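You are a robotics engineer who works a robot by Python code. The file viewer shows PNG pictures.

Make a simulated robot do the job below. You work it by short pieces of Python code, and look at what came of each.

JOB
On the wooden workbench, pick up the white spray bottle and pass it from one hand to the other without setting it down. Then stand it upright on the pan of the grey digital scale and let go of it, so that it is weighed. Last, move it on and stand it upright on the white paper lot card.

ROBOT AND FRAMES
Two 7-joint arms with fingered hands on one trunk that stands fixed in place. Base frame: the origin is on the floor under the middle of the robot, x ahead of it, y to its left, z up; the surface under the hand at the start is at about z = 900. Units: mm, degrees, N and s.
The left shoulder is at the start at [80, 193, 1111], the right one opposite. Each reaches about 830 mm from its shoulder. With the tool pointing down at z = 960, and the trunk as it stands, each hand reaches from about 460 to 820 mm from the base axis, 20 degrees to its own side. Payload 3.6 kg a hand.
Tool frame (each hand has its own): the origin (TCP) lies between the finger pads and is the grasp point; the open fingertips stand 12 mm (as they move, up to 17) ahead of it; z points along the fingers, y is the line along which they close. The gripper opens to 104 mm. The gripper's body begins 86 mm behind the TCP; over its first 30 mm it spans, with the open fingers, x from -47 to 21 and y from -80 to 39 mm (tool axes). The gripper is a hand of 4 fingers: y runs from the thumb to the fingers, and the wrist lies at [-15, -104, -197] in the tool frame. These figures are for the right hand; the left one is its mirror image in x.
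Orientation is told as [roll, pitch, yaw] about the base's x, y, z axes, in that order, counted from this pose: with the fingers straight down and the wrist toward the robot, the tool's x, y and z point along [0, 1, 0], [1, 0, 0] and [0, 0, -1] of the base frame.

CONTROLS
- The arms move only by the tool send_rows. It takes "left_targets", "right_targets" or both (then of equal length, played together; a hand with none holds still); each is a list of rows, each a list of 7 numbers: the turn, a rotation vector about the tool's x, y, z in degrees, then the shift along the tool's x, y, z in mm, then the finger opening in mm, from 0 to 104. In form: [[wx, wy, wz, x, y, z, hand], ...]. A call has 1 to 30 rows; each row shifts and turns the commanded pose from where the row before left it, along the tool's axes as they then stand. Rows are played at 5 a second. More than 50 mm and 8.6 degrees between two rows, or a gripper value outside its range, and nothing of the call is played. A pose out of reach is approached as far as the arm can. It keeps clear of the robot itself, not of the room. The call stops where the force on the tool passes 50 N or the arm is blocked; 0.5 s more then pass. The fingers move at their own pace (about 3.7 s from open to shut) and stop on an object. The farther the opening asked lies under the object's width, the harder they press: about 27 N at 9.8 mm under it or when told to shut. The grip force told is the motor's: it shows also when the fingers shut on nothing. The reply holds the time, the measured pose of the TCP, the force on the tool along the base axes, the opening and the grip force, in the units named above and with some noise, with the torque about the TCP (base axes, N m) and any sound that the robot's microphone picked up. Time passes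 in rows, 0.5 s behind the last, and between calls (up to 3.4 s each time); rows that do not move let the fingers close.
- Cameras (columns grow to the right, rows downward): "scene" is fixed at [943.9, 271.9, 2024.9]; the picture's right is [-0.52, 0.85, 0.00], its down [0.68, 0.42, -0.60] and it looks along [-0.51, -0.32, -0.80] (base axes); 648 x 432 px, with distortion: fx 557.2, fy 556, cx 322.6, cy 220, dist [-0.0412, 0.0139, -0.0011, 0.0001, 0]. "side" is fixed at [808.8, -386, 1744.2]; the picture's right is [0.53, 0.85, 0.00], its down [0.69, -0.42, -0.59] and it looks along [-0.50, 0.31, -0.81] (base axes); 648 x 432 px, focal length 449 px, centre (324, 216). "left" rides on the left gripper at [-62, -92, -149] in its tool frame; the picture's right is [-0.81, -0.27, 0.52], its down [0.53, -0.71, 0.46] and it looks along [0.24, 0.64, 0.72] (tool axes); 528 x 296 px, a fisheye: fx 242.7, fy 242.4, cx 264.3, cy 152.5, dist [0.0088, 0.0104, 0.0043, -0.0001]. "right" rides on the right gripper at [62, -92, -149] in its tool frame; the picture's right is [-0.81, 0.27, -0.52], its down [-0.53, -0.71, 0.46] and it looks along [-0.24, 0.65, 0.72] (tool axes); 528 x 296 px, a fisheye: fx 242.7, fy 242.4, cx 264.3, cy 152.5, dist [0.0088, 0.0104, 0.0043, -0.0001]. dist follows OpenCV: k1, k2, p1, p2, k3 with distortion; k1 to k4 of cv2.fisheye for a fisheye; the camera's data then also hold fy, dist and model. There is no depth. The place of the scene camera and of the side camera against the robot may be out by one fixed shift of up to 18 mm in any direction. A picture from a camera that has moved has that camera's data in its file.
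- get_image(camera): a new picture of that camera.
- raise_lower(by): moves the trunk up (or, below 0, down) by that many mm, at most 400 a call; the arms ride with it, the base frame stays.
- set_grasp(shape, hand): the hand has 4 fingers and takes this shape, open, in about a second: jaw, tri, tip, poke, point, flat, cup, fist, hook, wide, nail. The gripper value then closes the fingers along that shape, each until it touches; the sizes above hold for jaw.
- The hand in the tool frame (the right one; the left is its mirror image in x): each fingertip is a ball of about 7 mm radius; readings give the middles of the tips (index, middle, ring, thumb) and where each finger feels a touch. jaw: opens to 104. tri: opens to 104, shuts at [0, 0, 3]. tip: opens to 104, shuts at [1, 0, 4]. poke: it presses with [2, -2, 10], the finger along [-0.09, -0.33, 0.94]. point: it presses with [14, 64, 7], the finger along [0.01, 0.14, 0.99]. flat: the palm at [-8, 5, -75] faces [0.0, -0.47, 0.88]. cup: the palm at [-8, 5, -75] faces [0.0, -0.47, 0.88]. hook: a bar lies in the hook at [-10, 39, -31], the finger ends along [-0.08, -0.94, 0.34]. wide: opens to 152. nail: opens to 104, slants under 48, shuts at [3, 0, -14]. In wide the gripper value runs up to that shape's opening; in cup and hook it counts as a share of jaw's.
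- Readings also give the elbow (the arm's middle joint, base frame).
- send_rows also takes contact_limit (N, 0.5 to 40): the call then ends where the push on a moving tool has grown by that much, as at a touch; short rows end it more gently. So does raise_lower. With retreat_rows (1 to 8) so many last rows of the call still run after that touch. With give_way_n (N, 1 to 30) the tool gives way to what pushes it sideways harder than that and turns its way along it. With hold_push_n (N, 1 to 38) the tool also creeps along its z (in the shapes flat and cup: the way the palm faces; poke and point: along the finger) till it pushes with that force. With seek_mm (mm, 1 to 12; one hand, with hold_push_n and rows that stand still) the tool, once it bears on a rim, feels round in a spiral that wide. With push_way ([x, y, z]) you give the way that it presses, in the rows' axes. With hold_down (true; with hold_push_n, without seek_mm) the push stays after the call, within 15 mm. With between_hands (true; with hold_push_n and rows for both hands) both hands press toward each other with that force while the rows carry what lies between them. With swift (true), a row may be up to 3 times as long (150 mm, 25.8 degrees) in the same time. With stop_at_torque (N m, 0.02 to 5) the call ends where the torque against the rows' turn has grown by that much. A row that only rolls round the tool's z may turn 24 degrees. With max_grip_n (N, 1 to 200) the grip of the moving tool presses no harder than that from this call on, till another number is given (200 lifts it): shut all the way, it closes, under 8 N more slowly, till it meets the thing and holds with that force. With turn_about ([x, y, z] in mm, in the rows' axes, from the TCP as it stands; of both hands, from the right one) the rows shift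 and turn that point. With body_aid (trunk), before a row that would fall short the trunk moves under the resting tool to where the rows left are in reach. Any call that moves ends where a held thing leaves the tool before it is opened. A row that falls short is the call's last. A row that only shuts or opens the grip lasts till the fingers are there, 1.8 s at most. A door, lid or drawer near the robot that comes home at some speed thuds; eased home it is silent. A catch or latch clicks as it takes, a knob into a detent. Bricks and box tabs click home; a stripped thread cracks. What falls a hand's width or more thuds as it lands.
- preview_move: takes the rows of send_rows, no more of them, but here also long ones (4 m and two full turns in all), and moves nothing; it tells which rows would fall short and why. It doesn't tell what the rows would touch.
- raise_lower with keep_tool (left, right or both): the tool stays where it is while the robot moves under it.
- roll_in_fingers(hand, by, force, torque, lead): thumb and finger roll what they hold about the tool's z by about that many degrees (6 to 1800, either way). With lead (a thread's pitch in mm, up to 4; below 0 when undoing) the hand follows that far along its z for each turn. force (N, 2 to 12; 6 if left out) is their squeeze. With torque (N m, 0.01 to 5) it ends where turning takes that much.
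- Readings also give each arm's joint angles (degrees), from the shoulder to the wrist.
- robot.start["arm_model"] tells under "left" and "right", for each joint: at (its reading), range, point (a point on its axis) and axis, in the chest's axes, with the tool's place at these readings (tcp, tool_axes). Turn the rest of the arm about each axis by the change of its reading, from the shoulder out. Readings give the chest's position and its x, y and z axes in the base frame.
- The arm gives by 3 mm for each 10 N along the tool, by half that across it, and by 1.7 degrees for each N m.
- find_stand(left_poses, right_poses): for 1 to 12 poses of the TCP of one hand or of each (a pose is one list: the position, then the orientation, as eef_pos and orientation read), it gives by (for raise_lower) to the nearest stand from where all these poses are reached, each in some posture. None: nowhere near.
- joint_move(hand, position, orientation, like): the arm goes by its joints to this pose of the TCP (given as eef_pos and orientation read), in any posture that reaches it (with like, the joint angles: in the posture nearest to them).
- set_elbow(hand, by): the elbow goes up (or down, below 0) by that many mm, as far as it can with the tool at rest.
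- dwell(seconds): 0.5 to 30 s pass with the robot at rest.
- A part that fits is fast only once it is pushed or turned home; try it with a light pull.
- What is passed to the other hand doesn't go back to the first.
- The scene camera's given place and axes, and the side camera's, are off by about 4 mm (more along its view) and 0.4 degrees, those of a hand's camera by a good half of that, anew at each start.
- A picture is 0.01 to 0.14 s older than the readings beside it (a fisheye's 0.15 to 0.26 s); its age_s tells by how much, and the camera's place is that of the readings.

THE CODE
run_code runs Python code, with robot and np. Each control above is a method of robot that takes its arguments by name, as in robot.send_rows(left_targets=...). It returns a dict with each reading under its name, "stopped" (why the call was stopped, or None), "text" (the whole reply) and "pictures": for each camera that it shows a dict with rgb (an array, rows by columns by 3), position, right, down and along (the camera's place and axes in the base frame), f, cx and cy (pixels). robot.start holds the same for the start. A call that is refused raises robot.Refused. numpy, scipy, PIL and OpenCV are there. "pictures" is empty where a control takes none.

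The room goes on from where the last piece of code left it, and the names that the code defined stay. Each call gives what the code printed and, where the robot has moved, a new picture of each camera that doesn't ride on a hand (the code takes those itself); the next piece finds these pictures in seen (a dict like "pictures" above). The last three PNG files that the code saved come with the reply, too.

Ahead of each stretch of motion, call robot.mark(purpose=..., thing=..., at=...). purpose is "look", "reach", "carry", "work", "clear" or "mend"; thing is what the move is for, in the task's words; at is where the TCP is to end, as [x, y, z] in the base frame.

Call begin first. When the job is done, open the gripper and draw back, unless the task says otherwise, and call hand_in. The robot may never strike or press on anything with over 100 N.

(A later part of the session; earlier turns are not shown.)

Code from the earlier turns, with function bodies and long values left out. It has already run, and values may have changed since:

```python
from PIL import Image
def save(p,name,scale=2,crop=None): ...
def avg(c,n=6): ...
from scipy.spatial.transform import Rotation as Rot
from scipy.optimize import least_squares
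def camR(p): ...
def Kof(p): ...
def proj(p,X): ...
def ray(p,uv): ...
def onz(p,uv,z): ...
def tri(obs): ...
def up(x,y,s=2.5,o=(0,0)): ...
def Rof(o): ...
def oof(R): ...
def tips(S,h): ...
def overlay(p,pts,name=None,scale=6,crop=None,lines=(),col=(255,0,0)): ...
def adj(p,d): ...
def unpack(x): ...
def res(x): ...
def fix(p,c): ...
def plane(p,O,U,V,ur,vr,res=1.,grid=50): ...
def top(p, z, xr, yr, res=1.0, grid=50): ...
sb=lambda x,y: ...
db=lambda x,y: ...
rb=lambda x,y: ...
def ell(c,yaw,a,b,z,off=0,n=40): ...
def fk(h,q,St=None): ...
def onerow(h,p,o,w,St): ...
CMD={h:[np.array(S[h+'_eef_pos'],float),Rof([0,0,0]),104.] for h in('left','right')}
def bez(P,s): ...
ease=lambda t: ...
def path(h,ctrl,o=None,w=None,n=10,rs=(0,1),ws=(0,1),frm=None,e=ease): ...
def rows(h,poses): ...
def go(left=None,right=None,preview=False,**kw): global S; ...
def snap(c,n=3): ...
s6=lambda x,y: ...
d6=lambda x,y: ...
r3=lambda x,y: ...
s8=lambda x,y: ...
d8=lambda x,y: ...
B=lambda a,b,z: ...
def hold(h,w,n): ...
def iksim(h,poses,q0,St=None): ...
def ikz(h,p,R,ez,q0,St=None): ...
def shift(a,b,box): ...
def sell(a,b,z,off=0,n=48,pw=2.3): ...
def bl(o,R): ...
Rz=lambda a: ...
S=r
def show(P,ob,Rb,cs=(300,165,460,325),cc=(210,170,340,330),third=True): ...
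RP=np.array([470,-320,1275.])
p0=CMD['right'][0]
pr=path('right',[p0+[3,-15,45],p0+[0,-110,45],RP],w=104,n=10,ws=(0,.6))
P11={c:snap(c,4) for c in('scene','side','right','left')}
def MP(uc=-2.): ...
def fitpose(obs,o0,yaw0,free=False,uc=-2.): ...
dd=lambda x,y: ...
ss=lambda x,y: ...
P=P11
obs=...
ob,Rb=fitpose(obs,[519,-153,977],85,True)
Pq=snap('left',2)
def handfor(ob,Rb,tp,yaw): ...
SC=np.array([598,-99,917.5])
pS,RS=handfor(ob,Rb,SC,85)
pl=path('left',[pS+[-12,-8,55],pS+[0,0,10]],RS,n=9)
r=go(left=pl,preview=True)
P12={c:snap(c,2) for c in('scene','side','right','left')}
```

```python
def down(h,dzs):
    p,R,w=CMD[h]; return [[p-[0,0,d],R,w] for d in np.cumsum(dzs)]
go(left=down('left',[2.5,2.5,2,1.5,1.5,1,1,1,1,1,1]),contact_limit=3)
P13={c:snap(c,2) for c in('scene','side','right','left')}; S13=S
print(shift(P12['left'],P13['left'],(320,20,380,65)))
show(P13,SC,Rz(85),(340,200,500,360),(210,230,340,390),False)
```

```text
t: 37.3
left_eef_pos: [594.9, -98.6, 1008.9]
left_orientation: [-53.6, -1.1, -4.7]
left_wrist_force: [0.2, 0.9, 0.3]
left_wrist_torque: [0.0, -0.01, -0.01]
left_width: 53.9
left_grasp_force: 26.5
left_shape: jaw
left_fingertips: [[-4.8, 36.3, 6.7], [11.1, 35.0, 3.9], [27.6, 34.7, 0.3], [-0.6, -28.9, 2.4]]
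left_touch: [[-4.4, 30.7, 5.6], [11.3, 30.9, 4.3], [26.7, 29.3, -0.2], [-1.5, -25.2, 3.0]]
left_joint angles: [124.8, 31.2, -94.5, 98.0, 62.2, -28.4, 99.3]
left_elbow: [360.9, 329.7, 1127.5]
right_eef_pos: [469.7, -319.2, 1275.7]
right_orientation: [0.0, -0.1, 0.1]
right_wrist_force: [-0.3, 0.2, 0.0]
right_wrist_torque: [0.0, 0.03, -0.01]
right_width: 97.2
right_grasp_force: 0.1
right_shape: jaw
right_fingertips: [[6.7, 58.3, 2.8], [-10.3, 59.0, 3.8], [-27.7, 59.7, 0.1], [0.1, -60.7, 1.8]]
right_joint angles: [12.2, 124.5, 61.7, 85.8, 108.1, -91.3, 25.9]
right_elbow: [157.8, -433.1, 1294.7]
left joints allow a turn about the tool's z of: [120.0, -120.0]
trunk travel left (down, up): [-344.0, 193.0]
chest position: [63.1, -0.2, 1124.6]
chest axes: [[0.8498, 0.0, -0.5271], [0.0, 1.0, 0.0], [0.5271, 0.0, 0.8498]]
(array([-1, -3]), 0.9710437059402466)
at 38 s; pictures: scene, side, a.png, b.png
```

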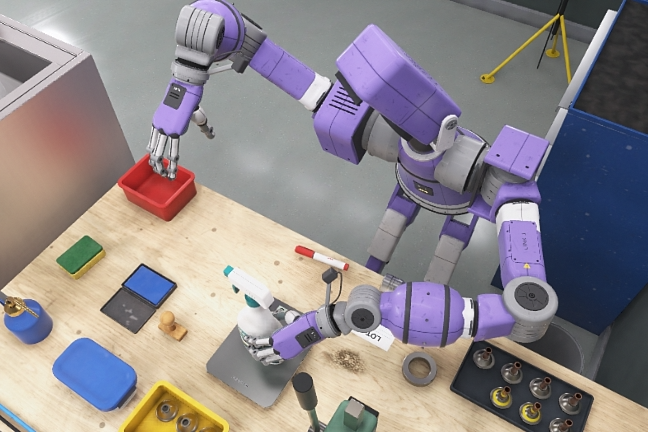

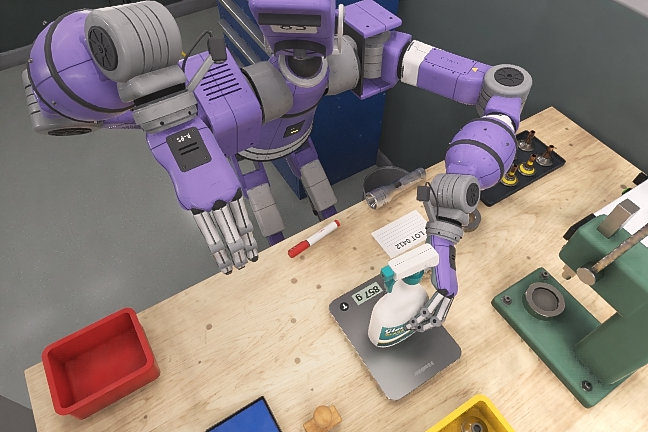

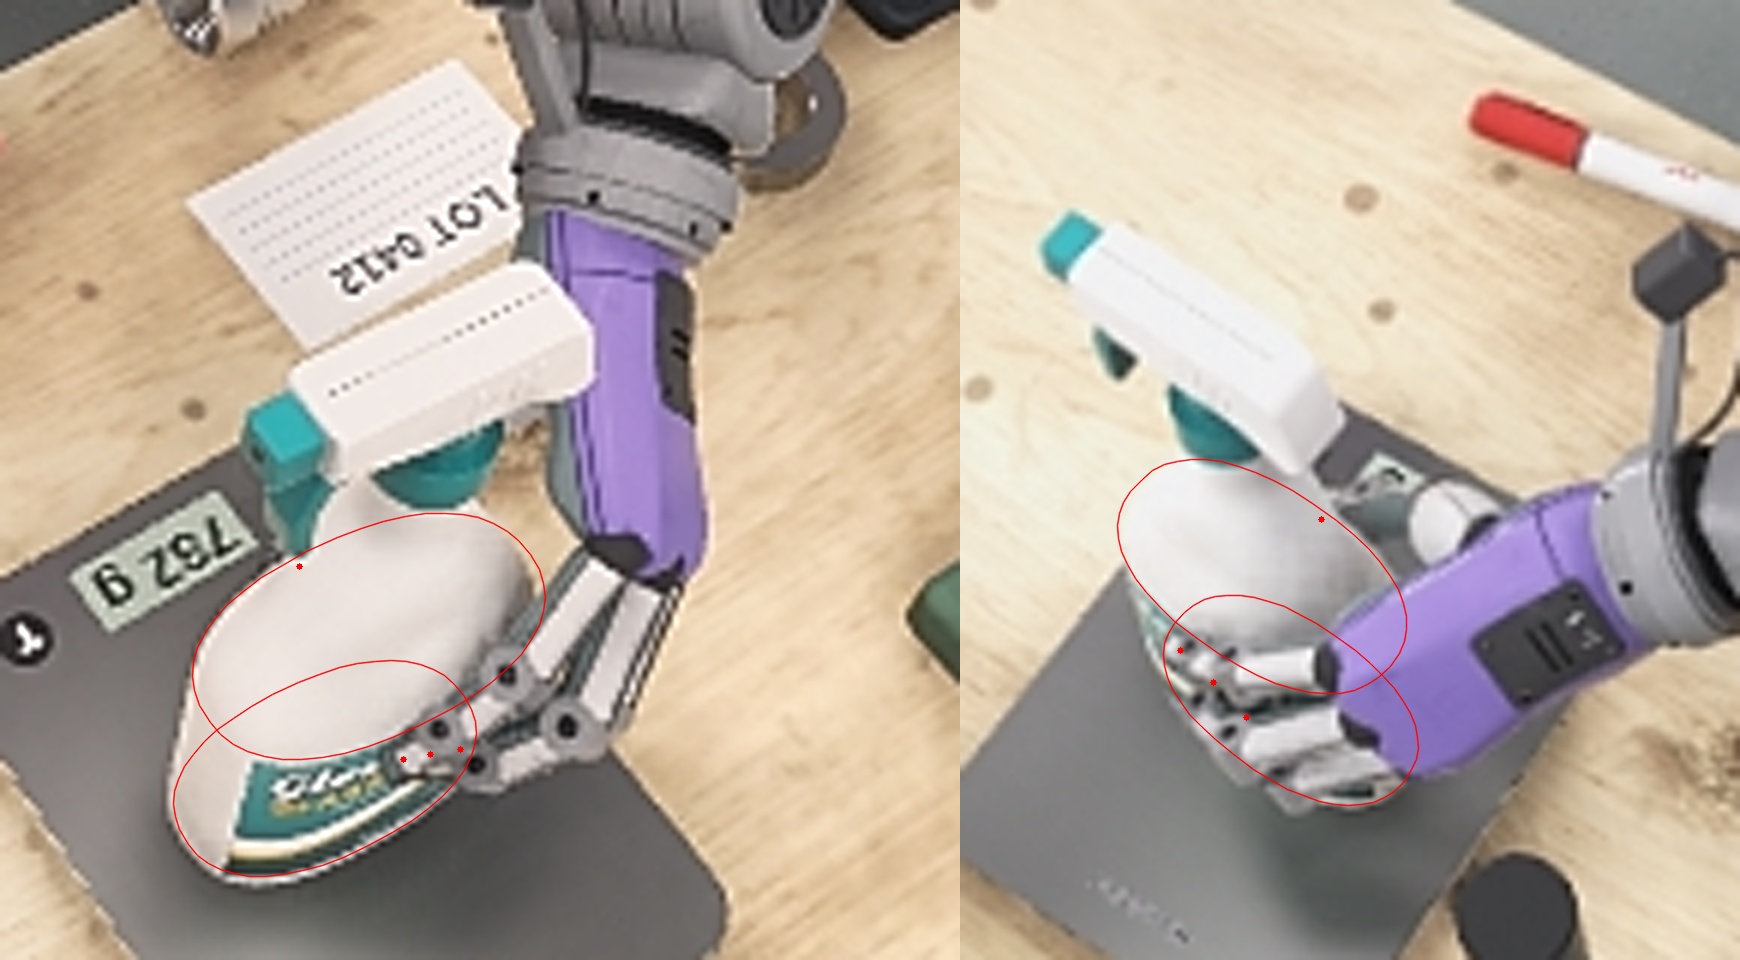

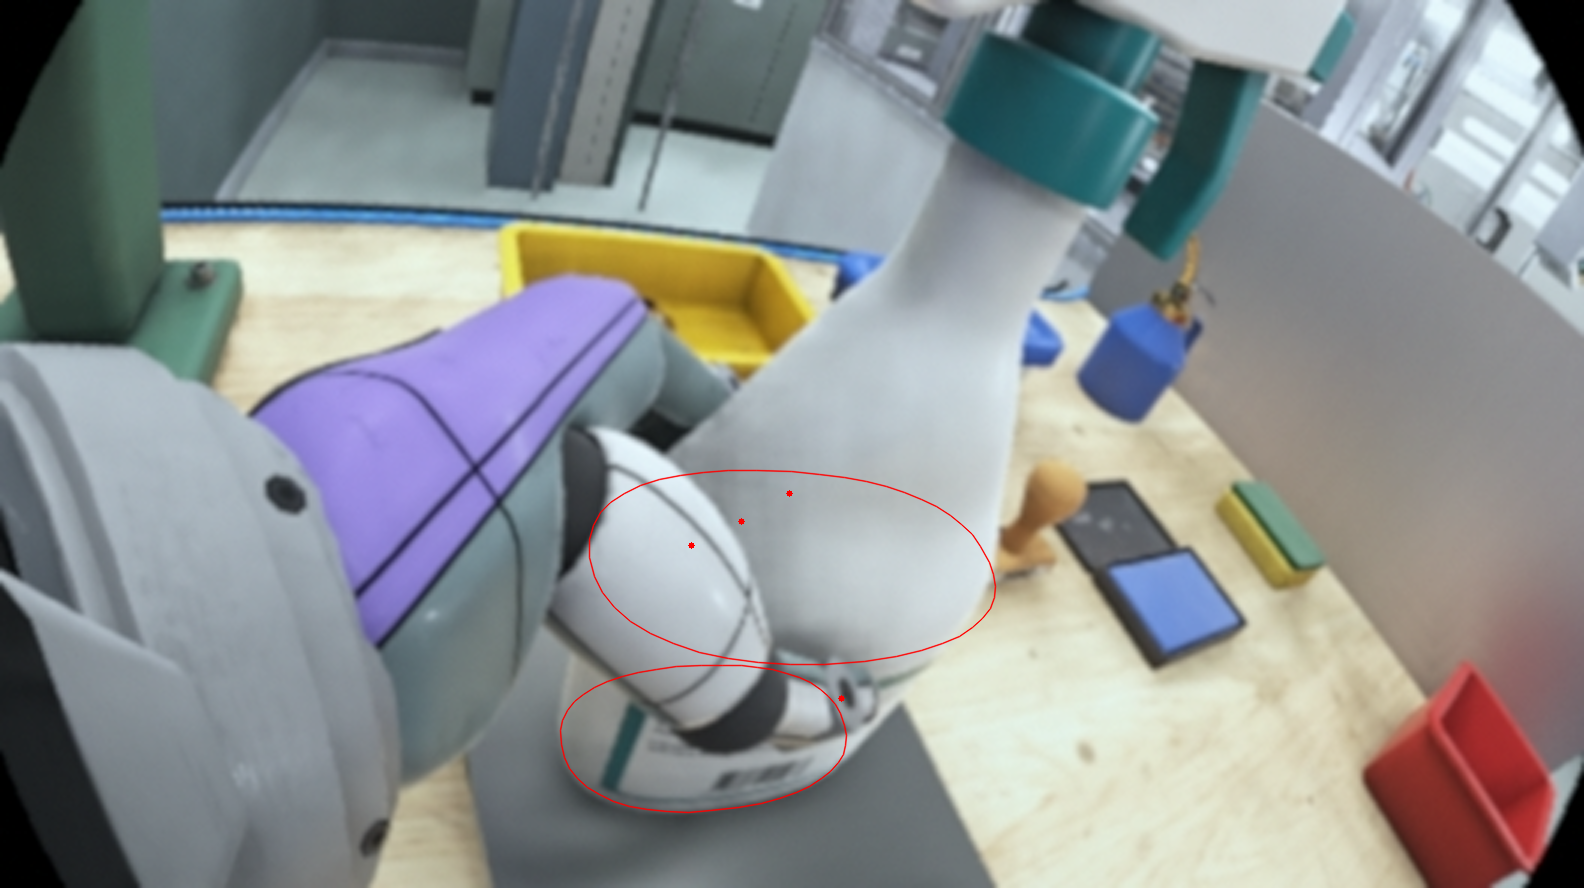

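```python
pP,RPl=CMD['left'][0].copy(),CMD['left'][1].copy()
back=pP-65*RPl[:,2]
robot.mark(purpose='clear',thing='white spray bottle on the grey digital scale',at=back.round().tolist())
op=hold('left',90,1)
pl=op+path('left',[back],w=104,n=6,ws=(0,.3),frm=op[-1])
go(left=pl)
ims=[]
def disp():
    p=fix(robot.get_image(camera='side')['pictures']['side'],'side'); return top(p,917.5,(485,535),(-175,-55),.25,1000)
ims.append(disp())
S=robot.dwell(seconds=2.0); print(S['t'])
ims.append(disp())
P14={c:snap(c,3) for c in('scene','side','right','left')}; S14=S
ims.append(disp())
Image.fromarray(np.hstack([overlay(P14['side'],[],None,8,(345,230,465,360)),overlay(P14['scene'],[],None,8,(205,245,305,375))])).save('a.png')
save(P14['left'],'b.png',3)
Image.fromarray(np.hstack(ims)).save('c.png')
```

```text
t: 41.0
left_eef_pos: [595.3, -46.1, 1047.0]
left_orientation: [-53.5, -1.1, -4.7]
left_wrist_force: [-0.5, 1.1, -0.4]
left_wrist_torque: [-0.03, -0.01, 0.0]
left_width: 97.8
left_grasp_force: 0.0
left_shape: jaw
left_fingertips: [[-6.8, 57.5, 3.2], [10.5, 59.6, 3.6], [27.4, 60.1, -0.7], [-0.3, -59.9, 0.5]]
left_joint angles: [131.2, 39.0, -95.7, 100.1, 78.8, -28.1, 85.9]
left_elbow: [339.5, 366.7, 1152.9]
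right_eef_pos: [469.4, -319.2, 1276.0]
right_orientation: [0.0, -0.2, 0.1]
right_wrist_force: [0.6, 0.2, -0.9]
right_wrist_torque: [0.01, 0.0, -0.02]
right_width: 97.2
right_grasp_force: 0.1
right_shape: jaw
right_fingertips: [[6.7, 58.3, 2.8], [-10.3, 59.0, 3.8], [-27.7, 59.7, 0.1], [0.1, -60.7, 1.8]]
right_joint angles: [12.7, 124.8, 61.2, 85.5, 108.4, -91.2, 25.7]
right_elbow: [156.5, -437.6, 1296.9]
left joints allow a turn about the tool's z of: [10.0, -120.0]
trunk travel left (down, up): [-344.0, 193.0]
chest position: [62.1, -0.5, 1123.1]
chest axes: [[0.8491, 0.0, -0.5283], [0.0, 1.0, 0.0001], [0.5283, 0.0, 0.8491]]
43.1
at 44 s; pictures: scene, side, a.png, b.png, c.png
```

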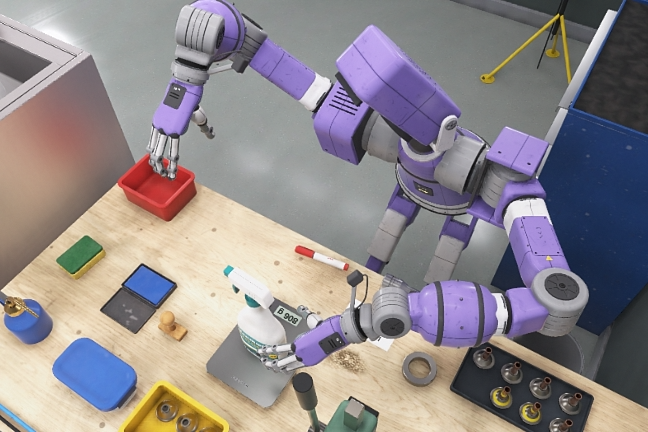

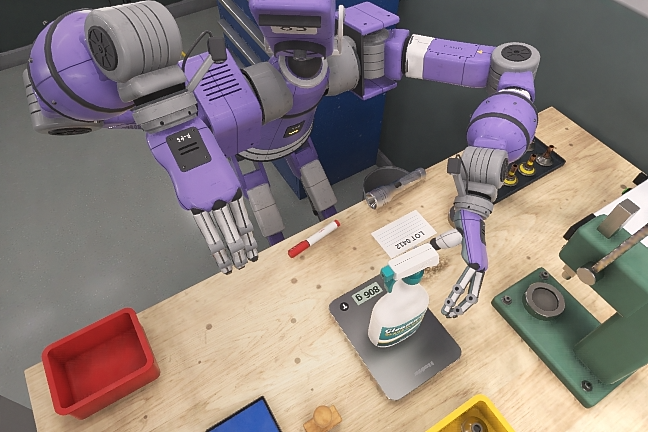

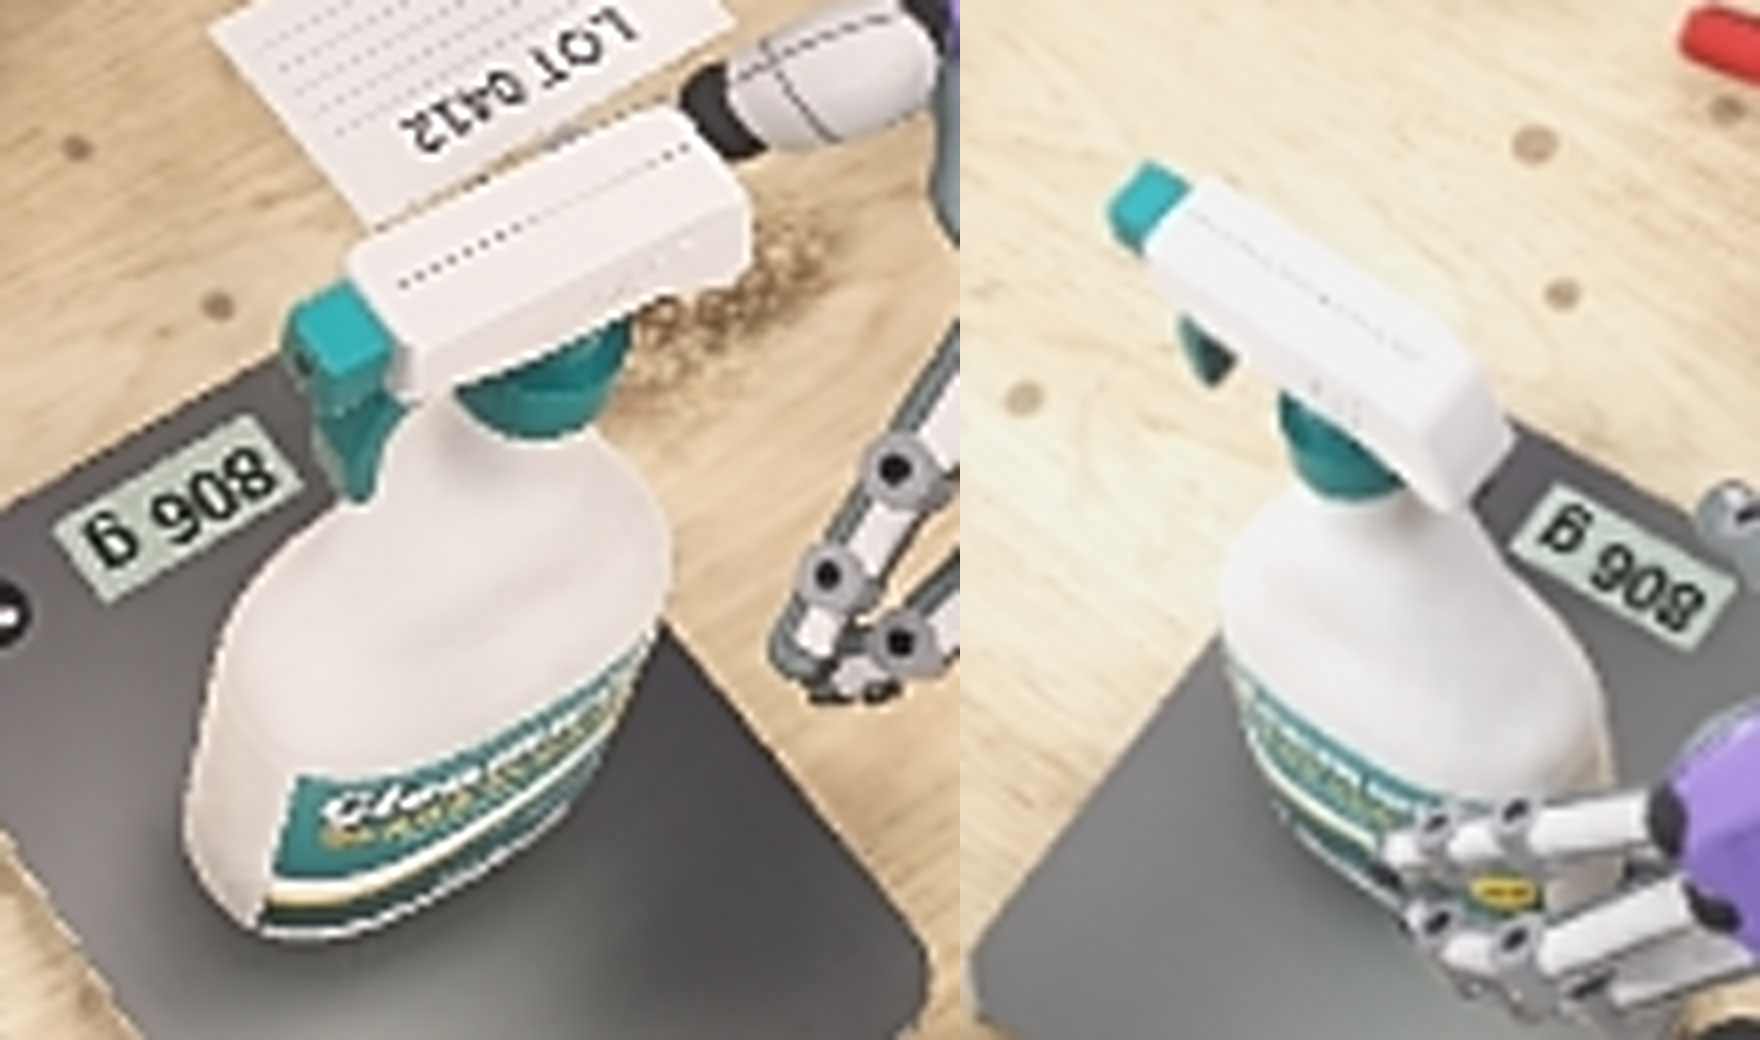

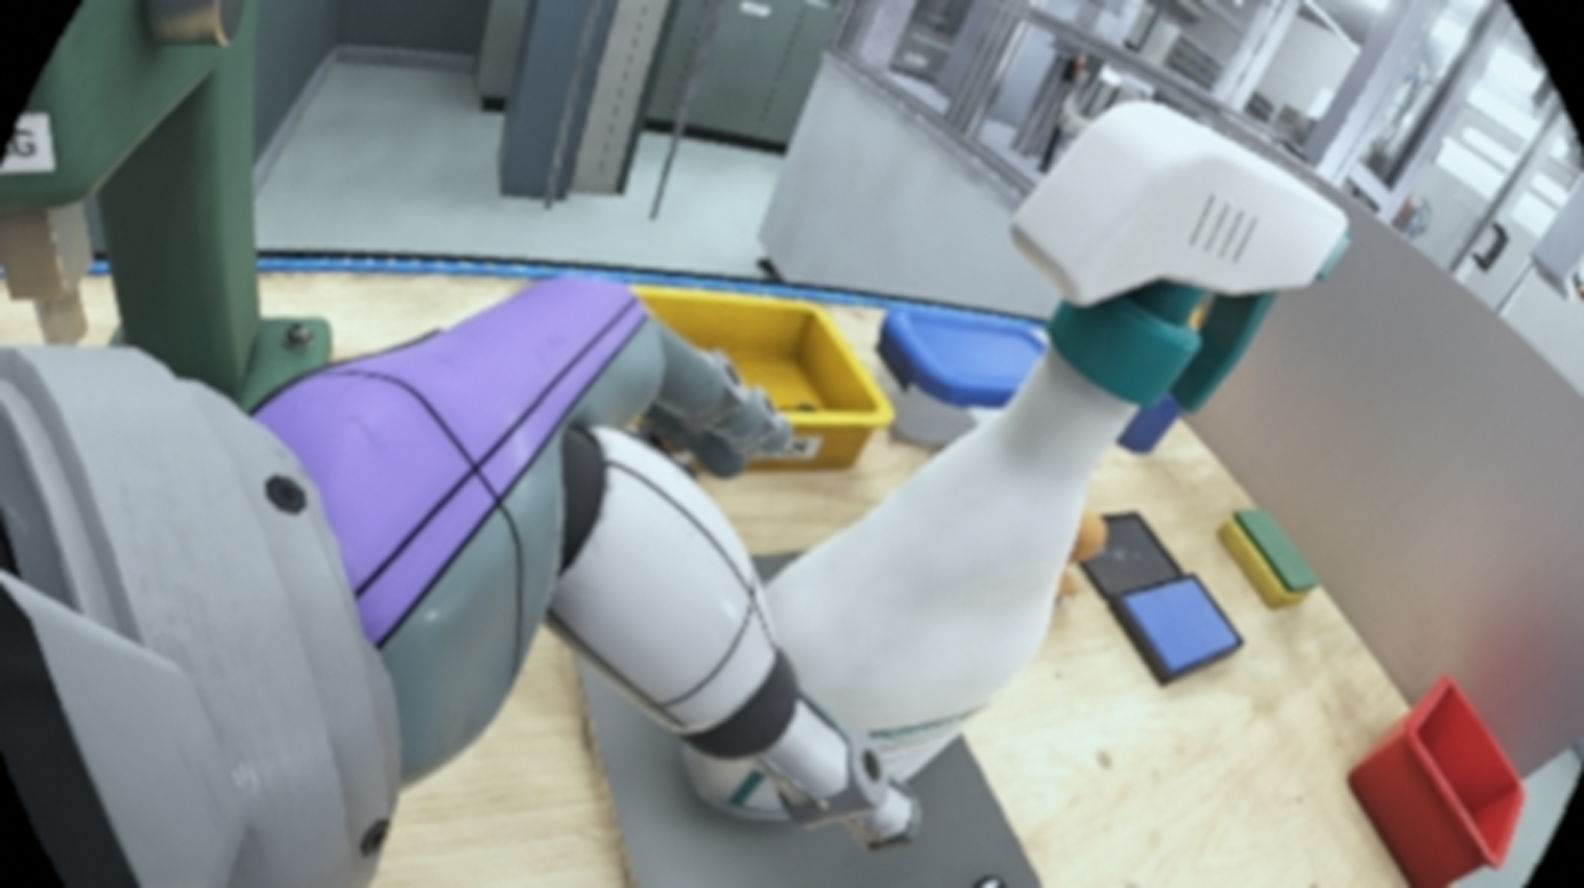

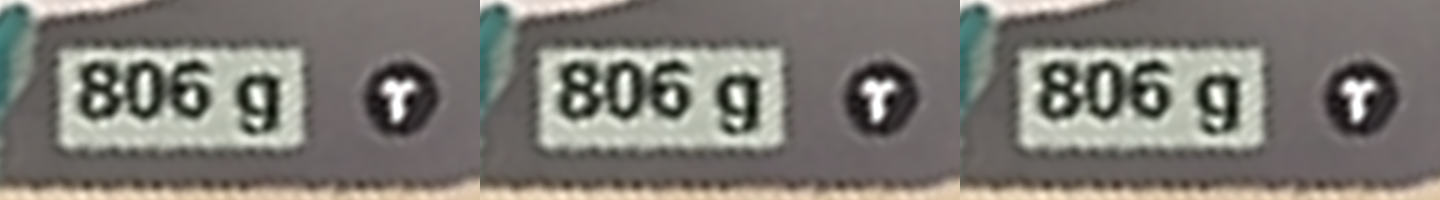

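```python
dd=lambda x,y: up(x,y,8,(345,230)); ss=lambda x,y: up(x-960,y,8,(205,245)); P=P14
obs=[(P['side'],'lf',dd(397,288)),(P['side'],'lr',dd(690,146)),(P['side'],'nP',dd(288,313)),(P['side'],'nM',dd(336,376)),(P['side'],'Fnt',dd(298,773)),(P['side'],'Fnb',dd(256,922)),
(P['scene'],'lf',ss(1186,212)),(P['scene'],'lr',ss(1420,360)),(P['scene'],'nP',ss(1151,160)),(P['scene'],'nM',ss(1108,206)),(P['left'],'Brb',r3(728,802))]
obS,RbS=fitpose(obs,SC,85)
g2=pP+[0,0,2]
robot.mark(purpose='reach',thing='white spray bottle',at=g2.round().tolist())
Pq=snap('side',1); sft=shift(P13['side'],Pq,(378,255,425,300)); print(sft)
if np.abs(sft[0]).max()<=2:
    pl=path('left',[g2],w=86,n=6,ws=(.33,1))
    r=go(left=pl)
    Pq=snap('side',1); sft=shift(P14['side'],Pq,(378,255,420,300)); print(sft)
    if not r['stopped'] and np.abs(sft[0]).max()<=1 and sft[1]>.85: go(left=hold('left',0,3))
P15={c:snap(c,2) for c in('scene','side','right','left')}; S15=S
print(shift(P13['left'],P15['left'],(320,20,380,65)))
show(P15,obS,RbS,(340,200,500,360),(210,230,340,390),False)
```

```text
pose [ 597.  -103.4  915.3   -1.2    0.    86.4   -2. ] res [-0.1  0.5 -0.1  0.7  0.5 -1.1  0.4 -0.5  0.2  0.3  0.1  1.1 -0.1 -0.1
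 -1.6 -0.4  0.3 -0.4  0.1 -0.2 -0.2  0.9  0. ]
(array([0, 0]), 0.9778600335121155)
t: 46.4
left_eef_pos: [592.8, -98.3, 1011.7]
left_orientation: [-53.4, -1.1, -4.6]
left_wrist_force: [0.5, -0.2, 0.2]
left_wrist_torque: [-0.02, 0.01, 0.02]
left_width: 88.6
left_grasp_force: 0.1
left_shape: jaw
left_fingertips: [[-5.5, 48.9, 5.0], [11.0, 50.7, 4.6], [28.2, 51.0, -0.4], [-0.5, -46.4, 3.8]]
left_joint angles: [126.5, 31.3, -95.3, 98.3, 63.2, -28.4, 99.6]
left_elbow: [361.6, 327.5, 1130.5]
right_eef_pos: [469.5, -319.0, 1275.7]
right_orientation: [0.0, -0.1, 0.0]
right_wrist_force: [0.3, 0.3, -1.3]
right_wrist_torque: [-0.02, 0.01, -0.03]
right_width: 97.2
right_grasp_force: 0.1
right_shape: jaw
right_fingertips: [[6.7, 58.3, 2.8], [-10.3, 59.0, 3.8], [-27.7, 59.7, 0.1], [0.1, -60.7, 1.8]]
right_joint angles: [12.2, 124.8, 62.4, 85.2, 108.1, -91.9, 25.8]
right_elbow: [156.0, -433.2, 1292.8]
left joints allow a turn about the tool's z of: [110.0, -120.0]
trunk travel left (down, up): [-344.0, 193.0]
chest position: [63.9, -0.5, 1122.1]
chest axes: [[0.8479, 0.0, -0.5302], [0.0, 1.0, 0.0001], [0.5302, -0.0001, 0.8479]]
(array([0, 0]), 0.9872608780860901)
t: 48.7
left_eef_pos: [592.6, -98.3, 1011.5]
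left_orientation: [-53.5, -1.2, -4.7]
left_wrist_force: [1.1, -0.2, -0.2]
left_mean force: [0.42, 0.24, 0.03]
left_wrist_torque: [0.0, -0.12, -0.06]
left_width: 46.3
left_grasp_force: 26.7
left_shape: jaw
left_fingertips: [[-5.9, 33.9, 4.1], [11.4, 34.4, 4.1], [28.1, 33.9, -0.1], [-0.9, -30.8, 2.8]]
left_touch: [[-5.7, 29.9, 4.0], [11.6, 31.0, 3.8], [27.3, 28.5, -0.1], [-0.7, -25.5, 2.5]]
left_joint angles: [126.4, 31.3, -95.3, 98.3, 63.0, -28.2, 99.5]
left_elbow: [361.6, 327.5, 1130.5]
right_eef_pos: [468.8, -318.8, 1277.1]
right_orientation: [0.0, 0.0, 0.0]
right_wrist_force: [-0.2, 0.3, -0.6]
right_mean force: [0.07, 0.01, 0.19]
right_wrist_torque: [-0.02, 0.03, 0.0]
right_width: 97.2
right_grasp_force: 0.1
right_shape: jaw
right_fingertips: [[6.7, 58.3, 2.8], [-10.3, 59.0, 3.8], [-27.7, 59.7, 0.1], [0.1, -60.7, 1.8]]
right_joint angles: [12.2, 124.9, 62.3, 85.1, 108.1, -92.0, 25.8]
right_elbow: [157.0, -436.0, 1295.5]
left joints allow a turn about the tool's z of: [110.0, -120.0]
trunk travel left (down, up): [-344.0, 193.0]
chest position: [63.6, -0.4, 1122.2]
chest axes: [[0.848, 0.0, -0.53], [0.0, 1.0, 0.0], [0.53, 0.0, 0.848]]
(array([0, 4]), 0.9563243389129639)
at 49 s; pictures: scene, side, a.png, b.png
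```

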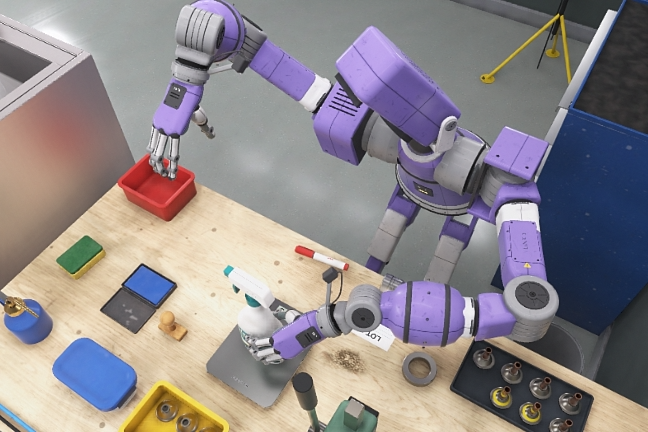

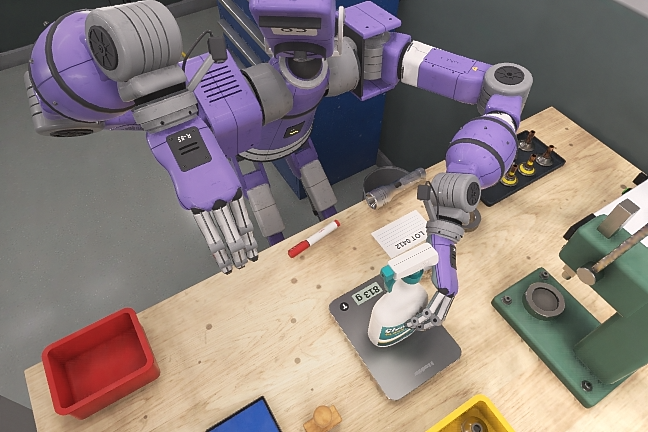

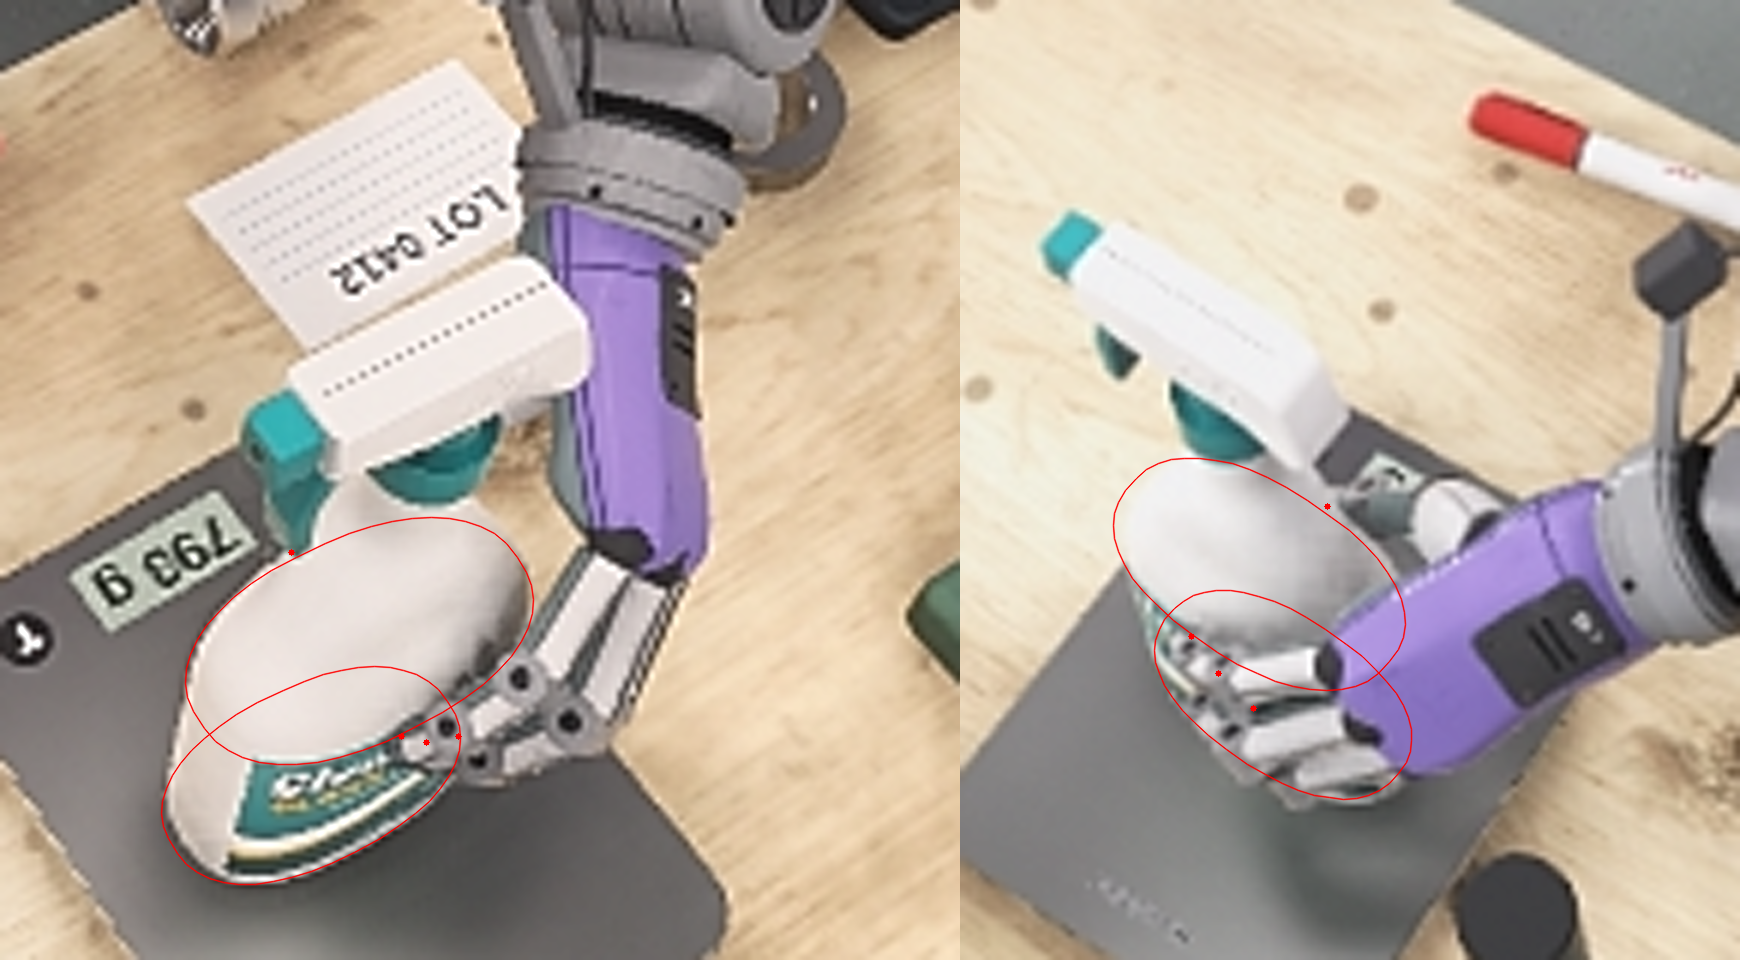

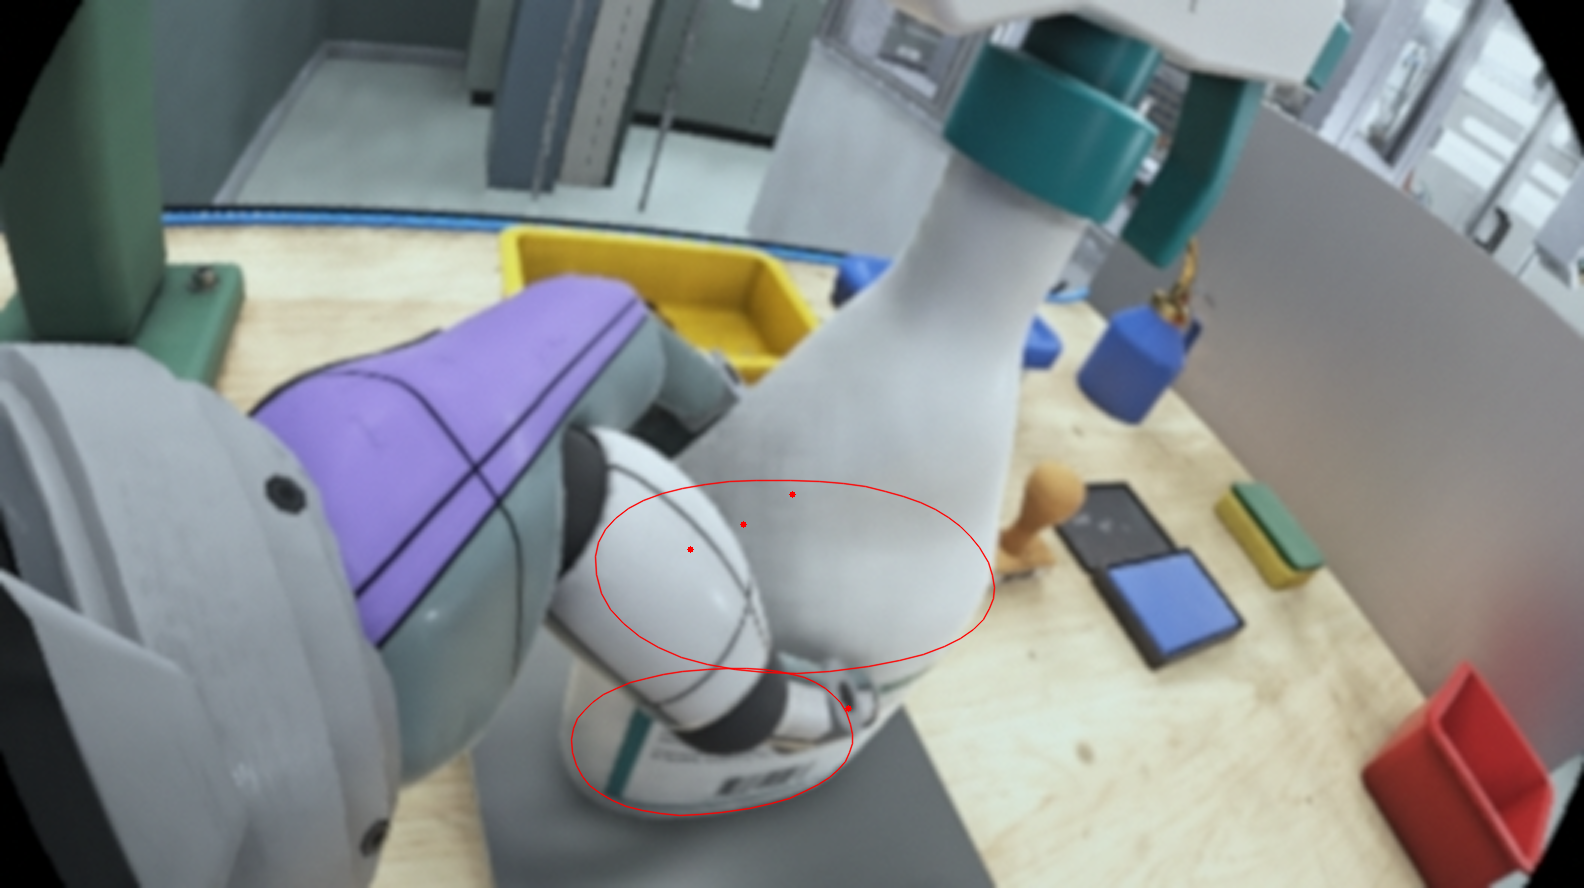

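```python
CARD=np.array([425.6,61,899.])
ob=np.array([597,-101.5,917.]); Rb=Rz(88)
pC,RC=handfor(ob,Rb,CARD,84); print(pC,oof(RC))
p0=CMD['left'][0]
pl=path('left',[p0+[0,0,55],(p0+pC)/2+[0,0,60],pC+[0,0,70],pC+[0,0,22]],RC,n=16,rs=(.2,.9))
print(np.array([p for p,_,_ in pl]).round())
for q,e,pts in iksim('left',pl,S['left_joint angles'])[3::4]: print(q.round(),e.round(1),pts[3].round(),pts[5].round())
r=go(left=pl+[[pC-[0,0,5],RC,0],[pC-100*RC[:,2],RC,100]],preview=True)
if 'every row is in reach' in r['text']:
    robot.mark(purpose='carry',thing='white spray bottle onto the white paper lot card',at=pC.round().tolist())
    go(left=pl)
P16={c:snap(c,3) for c in('scene','side','right','left')}; S16=S
print(shift(P15['left'],P16['left'],(320,20,380,65)))
L=bl(CARD+[0,0,22],Rz(84))
Image.fromarray(np.hstack([overlay(P16['side'],[],None,8,(360,135,480,265),L),overlay(P16['scene'],[],None,8,(325,230,425,360),L)])).save('a.png')
overlay(P16['left'],[],'b.png',3,None,L); overlay(P16['right'],[],'c.png',6,(0,60,160,230),L);
```

```text
[422.87862727  64.25377223 992.65782999] [-53.27643985  -1.17606457  -8.57999974]
[[ 594.  -98. 1013.]
 [ 593.  -98. 1019.]
 [ 590.  -95. 1028.]
 [ 583.  -88. 1037.]
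 [ 571.  -76. 1045.]
 [ 553.  -60. 1052.]
 [ 532.  -40. 1056.]
 [ 508.  -17. 1057.]
 [ 485.    5. 1055.]
 [ 463.   26. 1052.]
 [ 446.   42. 1046.]
 [ 434.   54. 1038.]
 [ 427.   60. 1030.]
 [ 424.   63. 1022.]
 [ 423.   64. 1017.]
 [ 423.   64. 1015.]]
[130.  34. -95. 102.  66. -31.  99.] 0.0 [ 353.  343. 1146.] [ 490.   87. 1141.]
[134.  52. -94. 121.  70. -33.  97.] 0.0 [ 292.  420. 1153.] [ 420.  160. 1161.]
[134.  72. -96. 137.  79. -30.  85.] 0.0 [ 201.  481. 1134.] [ 352.  234. 1142.]
[131.  76. -98. 139.  77. -27.  82.] 0.0 [ 184.  488. 1124.] [ 342.  245. 1118.]
left_targets 18 max 0.5 103.1
every row is in reach
left fingertips at the last pose, as now bent (base frame): [[466.0, 132.0, 1056.0], [468.0, 142.0, 1042.0], [469.0, 155.0, 1031.0], [403.0, 145.0, 1051.0]]
t: 55.0
left_eef_pos: [425.0, 64.5, 1013.4]
left_orientation: [-53.1, -1.1, -8.5]
left_wrist_force: [0.4, 0.0, -8.6]
left_wrist_torque: [0.02, 0.05, -0.01]
left_width: 44.8
left_grasp_force: 27.4
left_shape: jaw
left_fingertips: [[-7.7, 32.4, 4.4], [11.4, 34.4, 4.1], [28.6, 33.4, 1.3], [0.4, -31.1, 3.3]]
left_touch: [[-7.5, 30.2, 3.0], [11.5, 29.5, 3.9], [28.3, 28.2, 0.5], [-0.1, -27.0, 3.0]]
left_joint angles: [130.4, 75.7, -96.9, 138.6, 77.2, -28.2, 82.0]
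left_elbow: [182.7, 489.4, 1120.8]
right_eef_pos: [469.1, -318.7, 1277.0]
right_orientation: [0.0, 0.0, 0.0]
right_wrist_force: [0.7, 0.7, -1.0]
right_wrist_torque: [-0.02, -0.02, -0.03]
right_width: 97.2
right_grasp_force: 0.1
right_shape: jaw
right_fingertips: [[6.7, 58.3, 2.8], [-10.3, 59.0, 3.8], [-27.7, 59.7, 0.1], [0.1, -60.7, 1.8]]
right_joint angles: [12.3, 125.0, 62.4, 84.9, 108.2, -92.1, 25.7]
right_elbow: [159.1, -431.0, 1293.2]
left joints allow a turn about the tool's z of: [10.0, -160.0]
trunk travel left (down, up): [-344.0, 193.0]
chest position: [63.8, -0.2, 1120.2]
chest axes: [[0.8474, 0.0, -0.5309], [0.0, 1.0, 0.0], [0.5309, 0.0, 0.8474]]
(array([1, 2]), 0.9241557717323303)
at 56 s; pictures: scene, side, a.png, b.png, c.png
```

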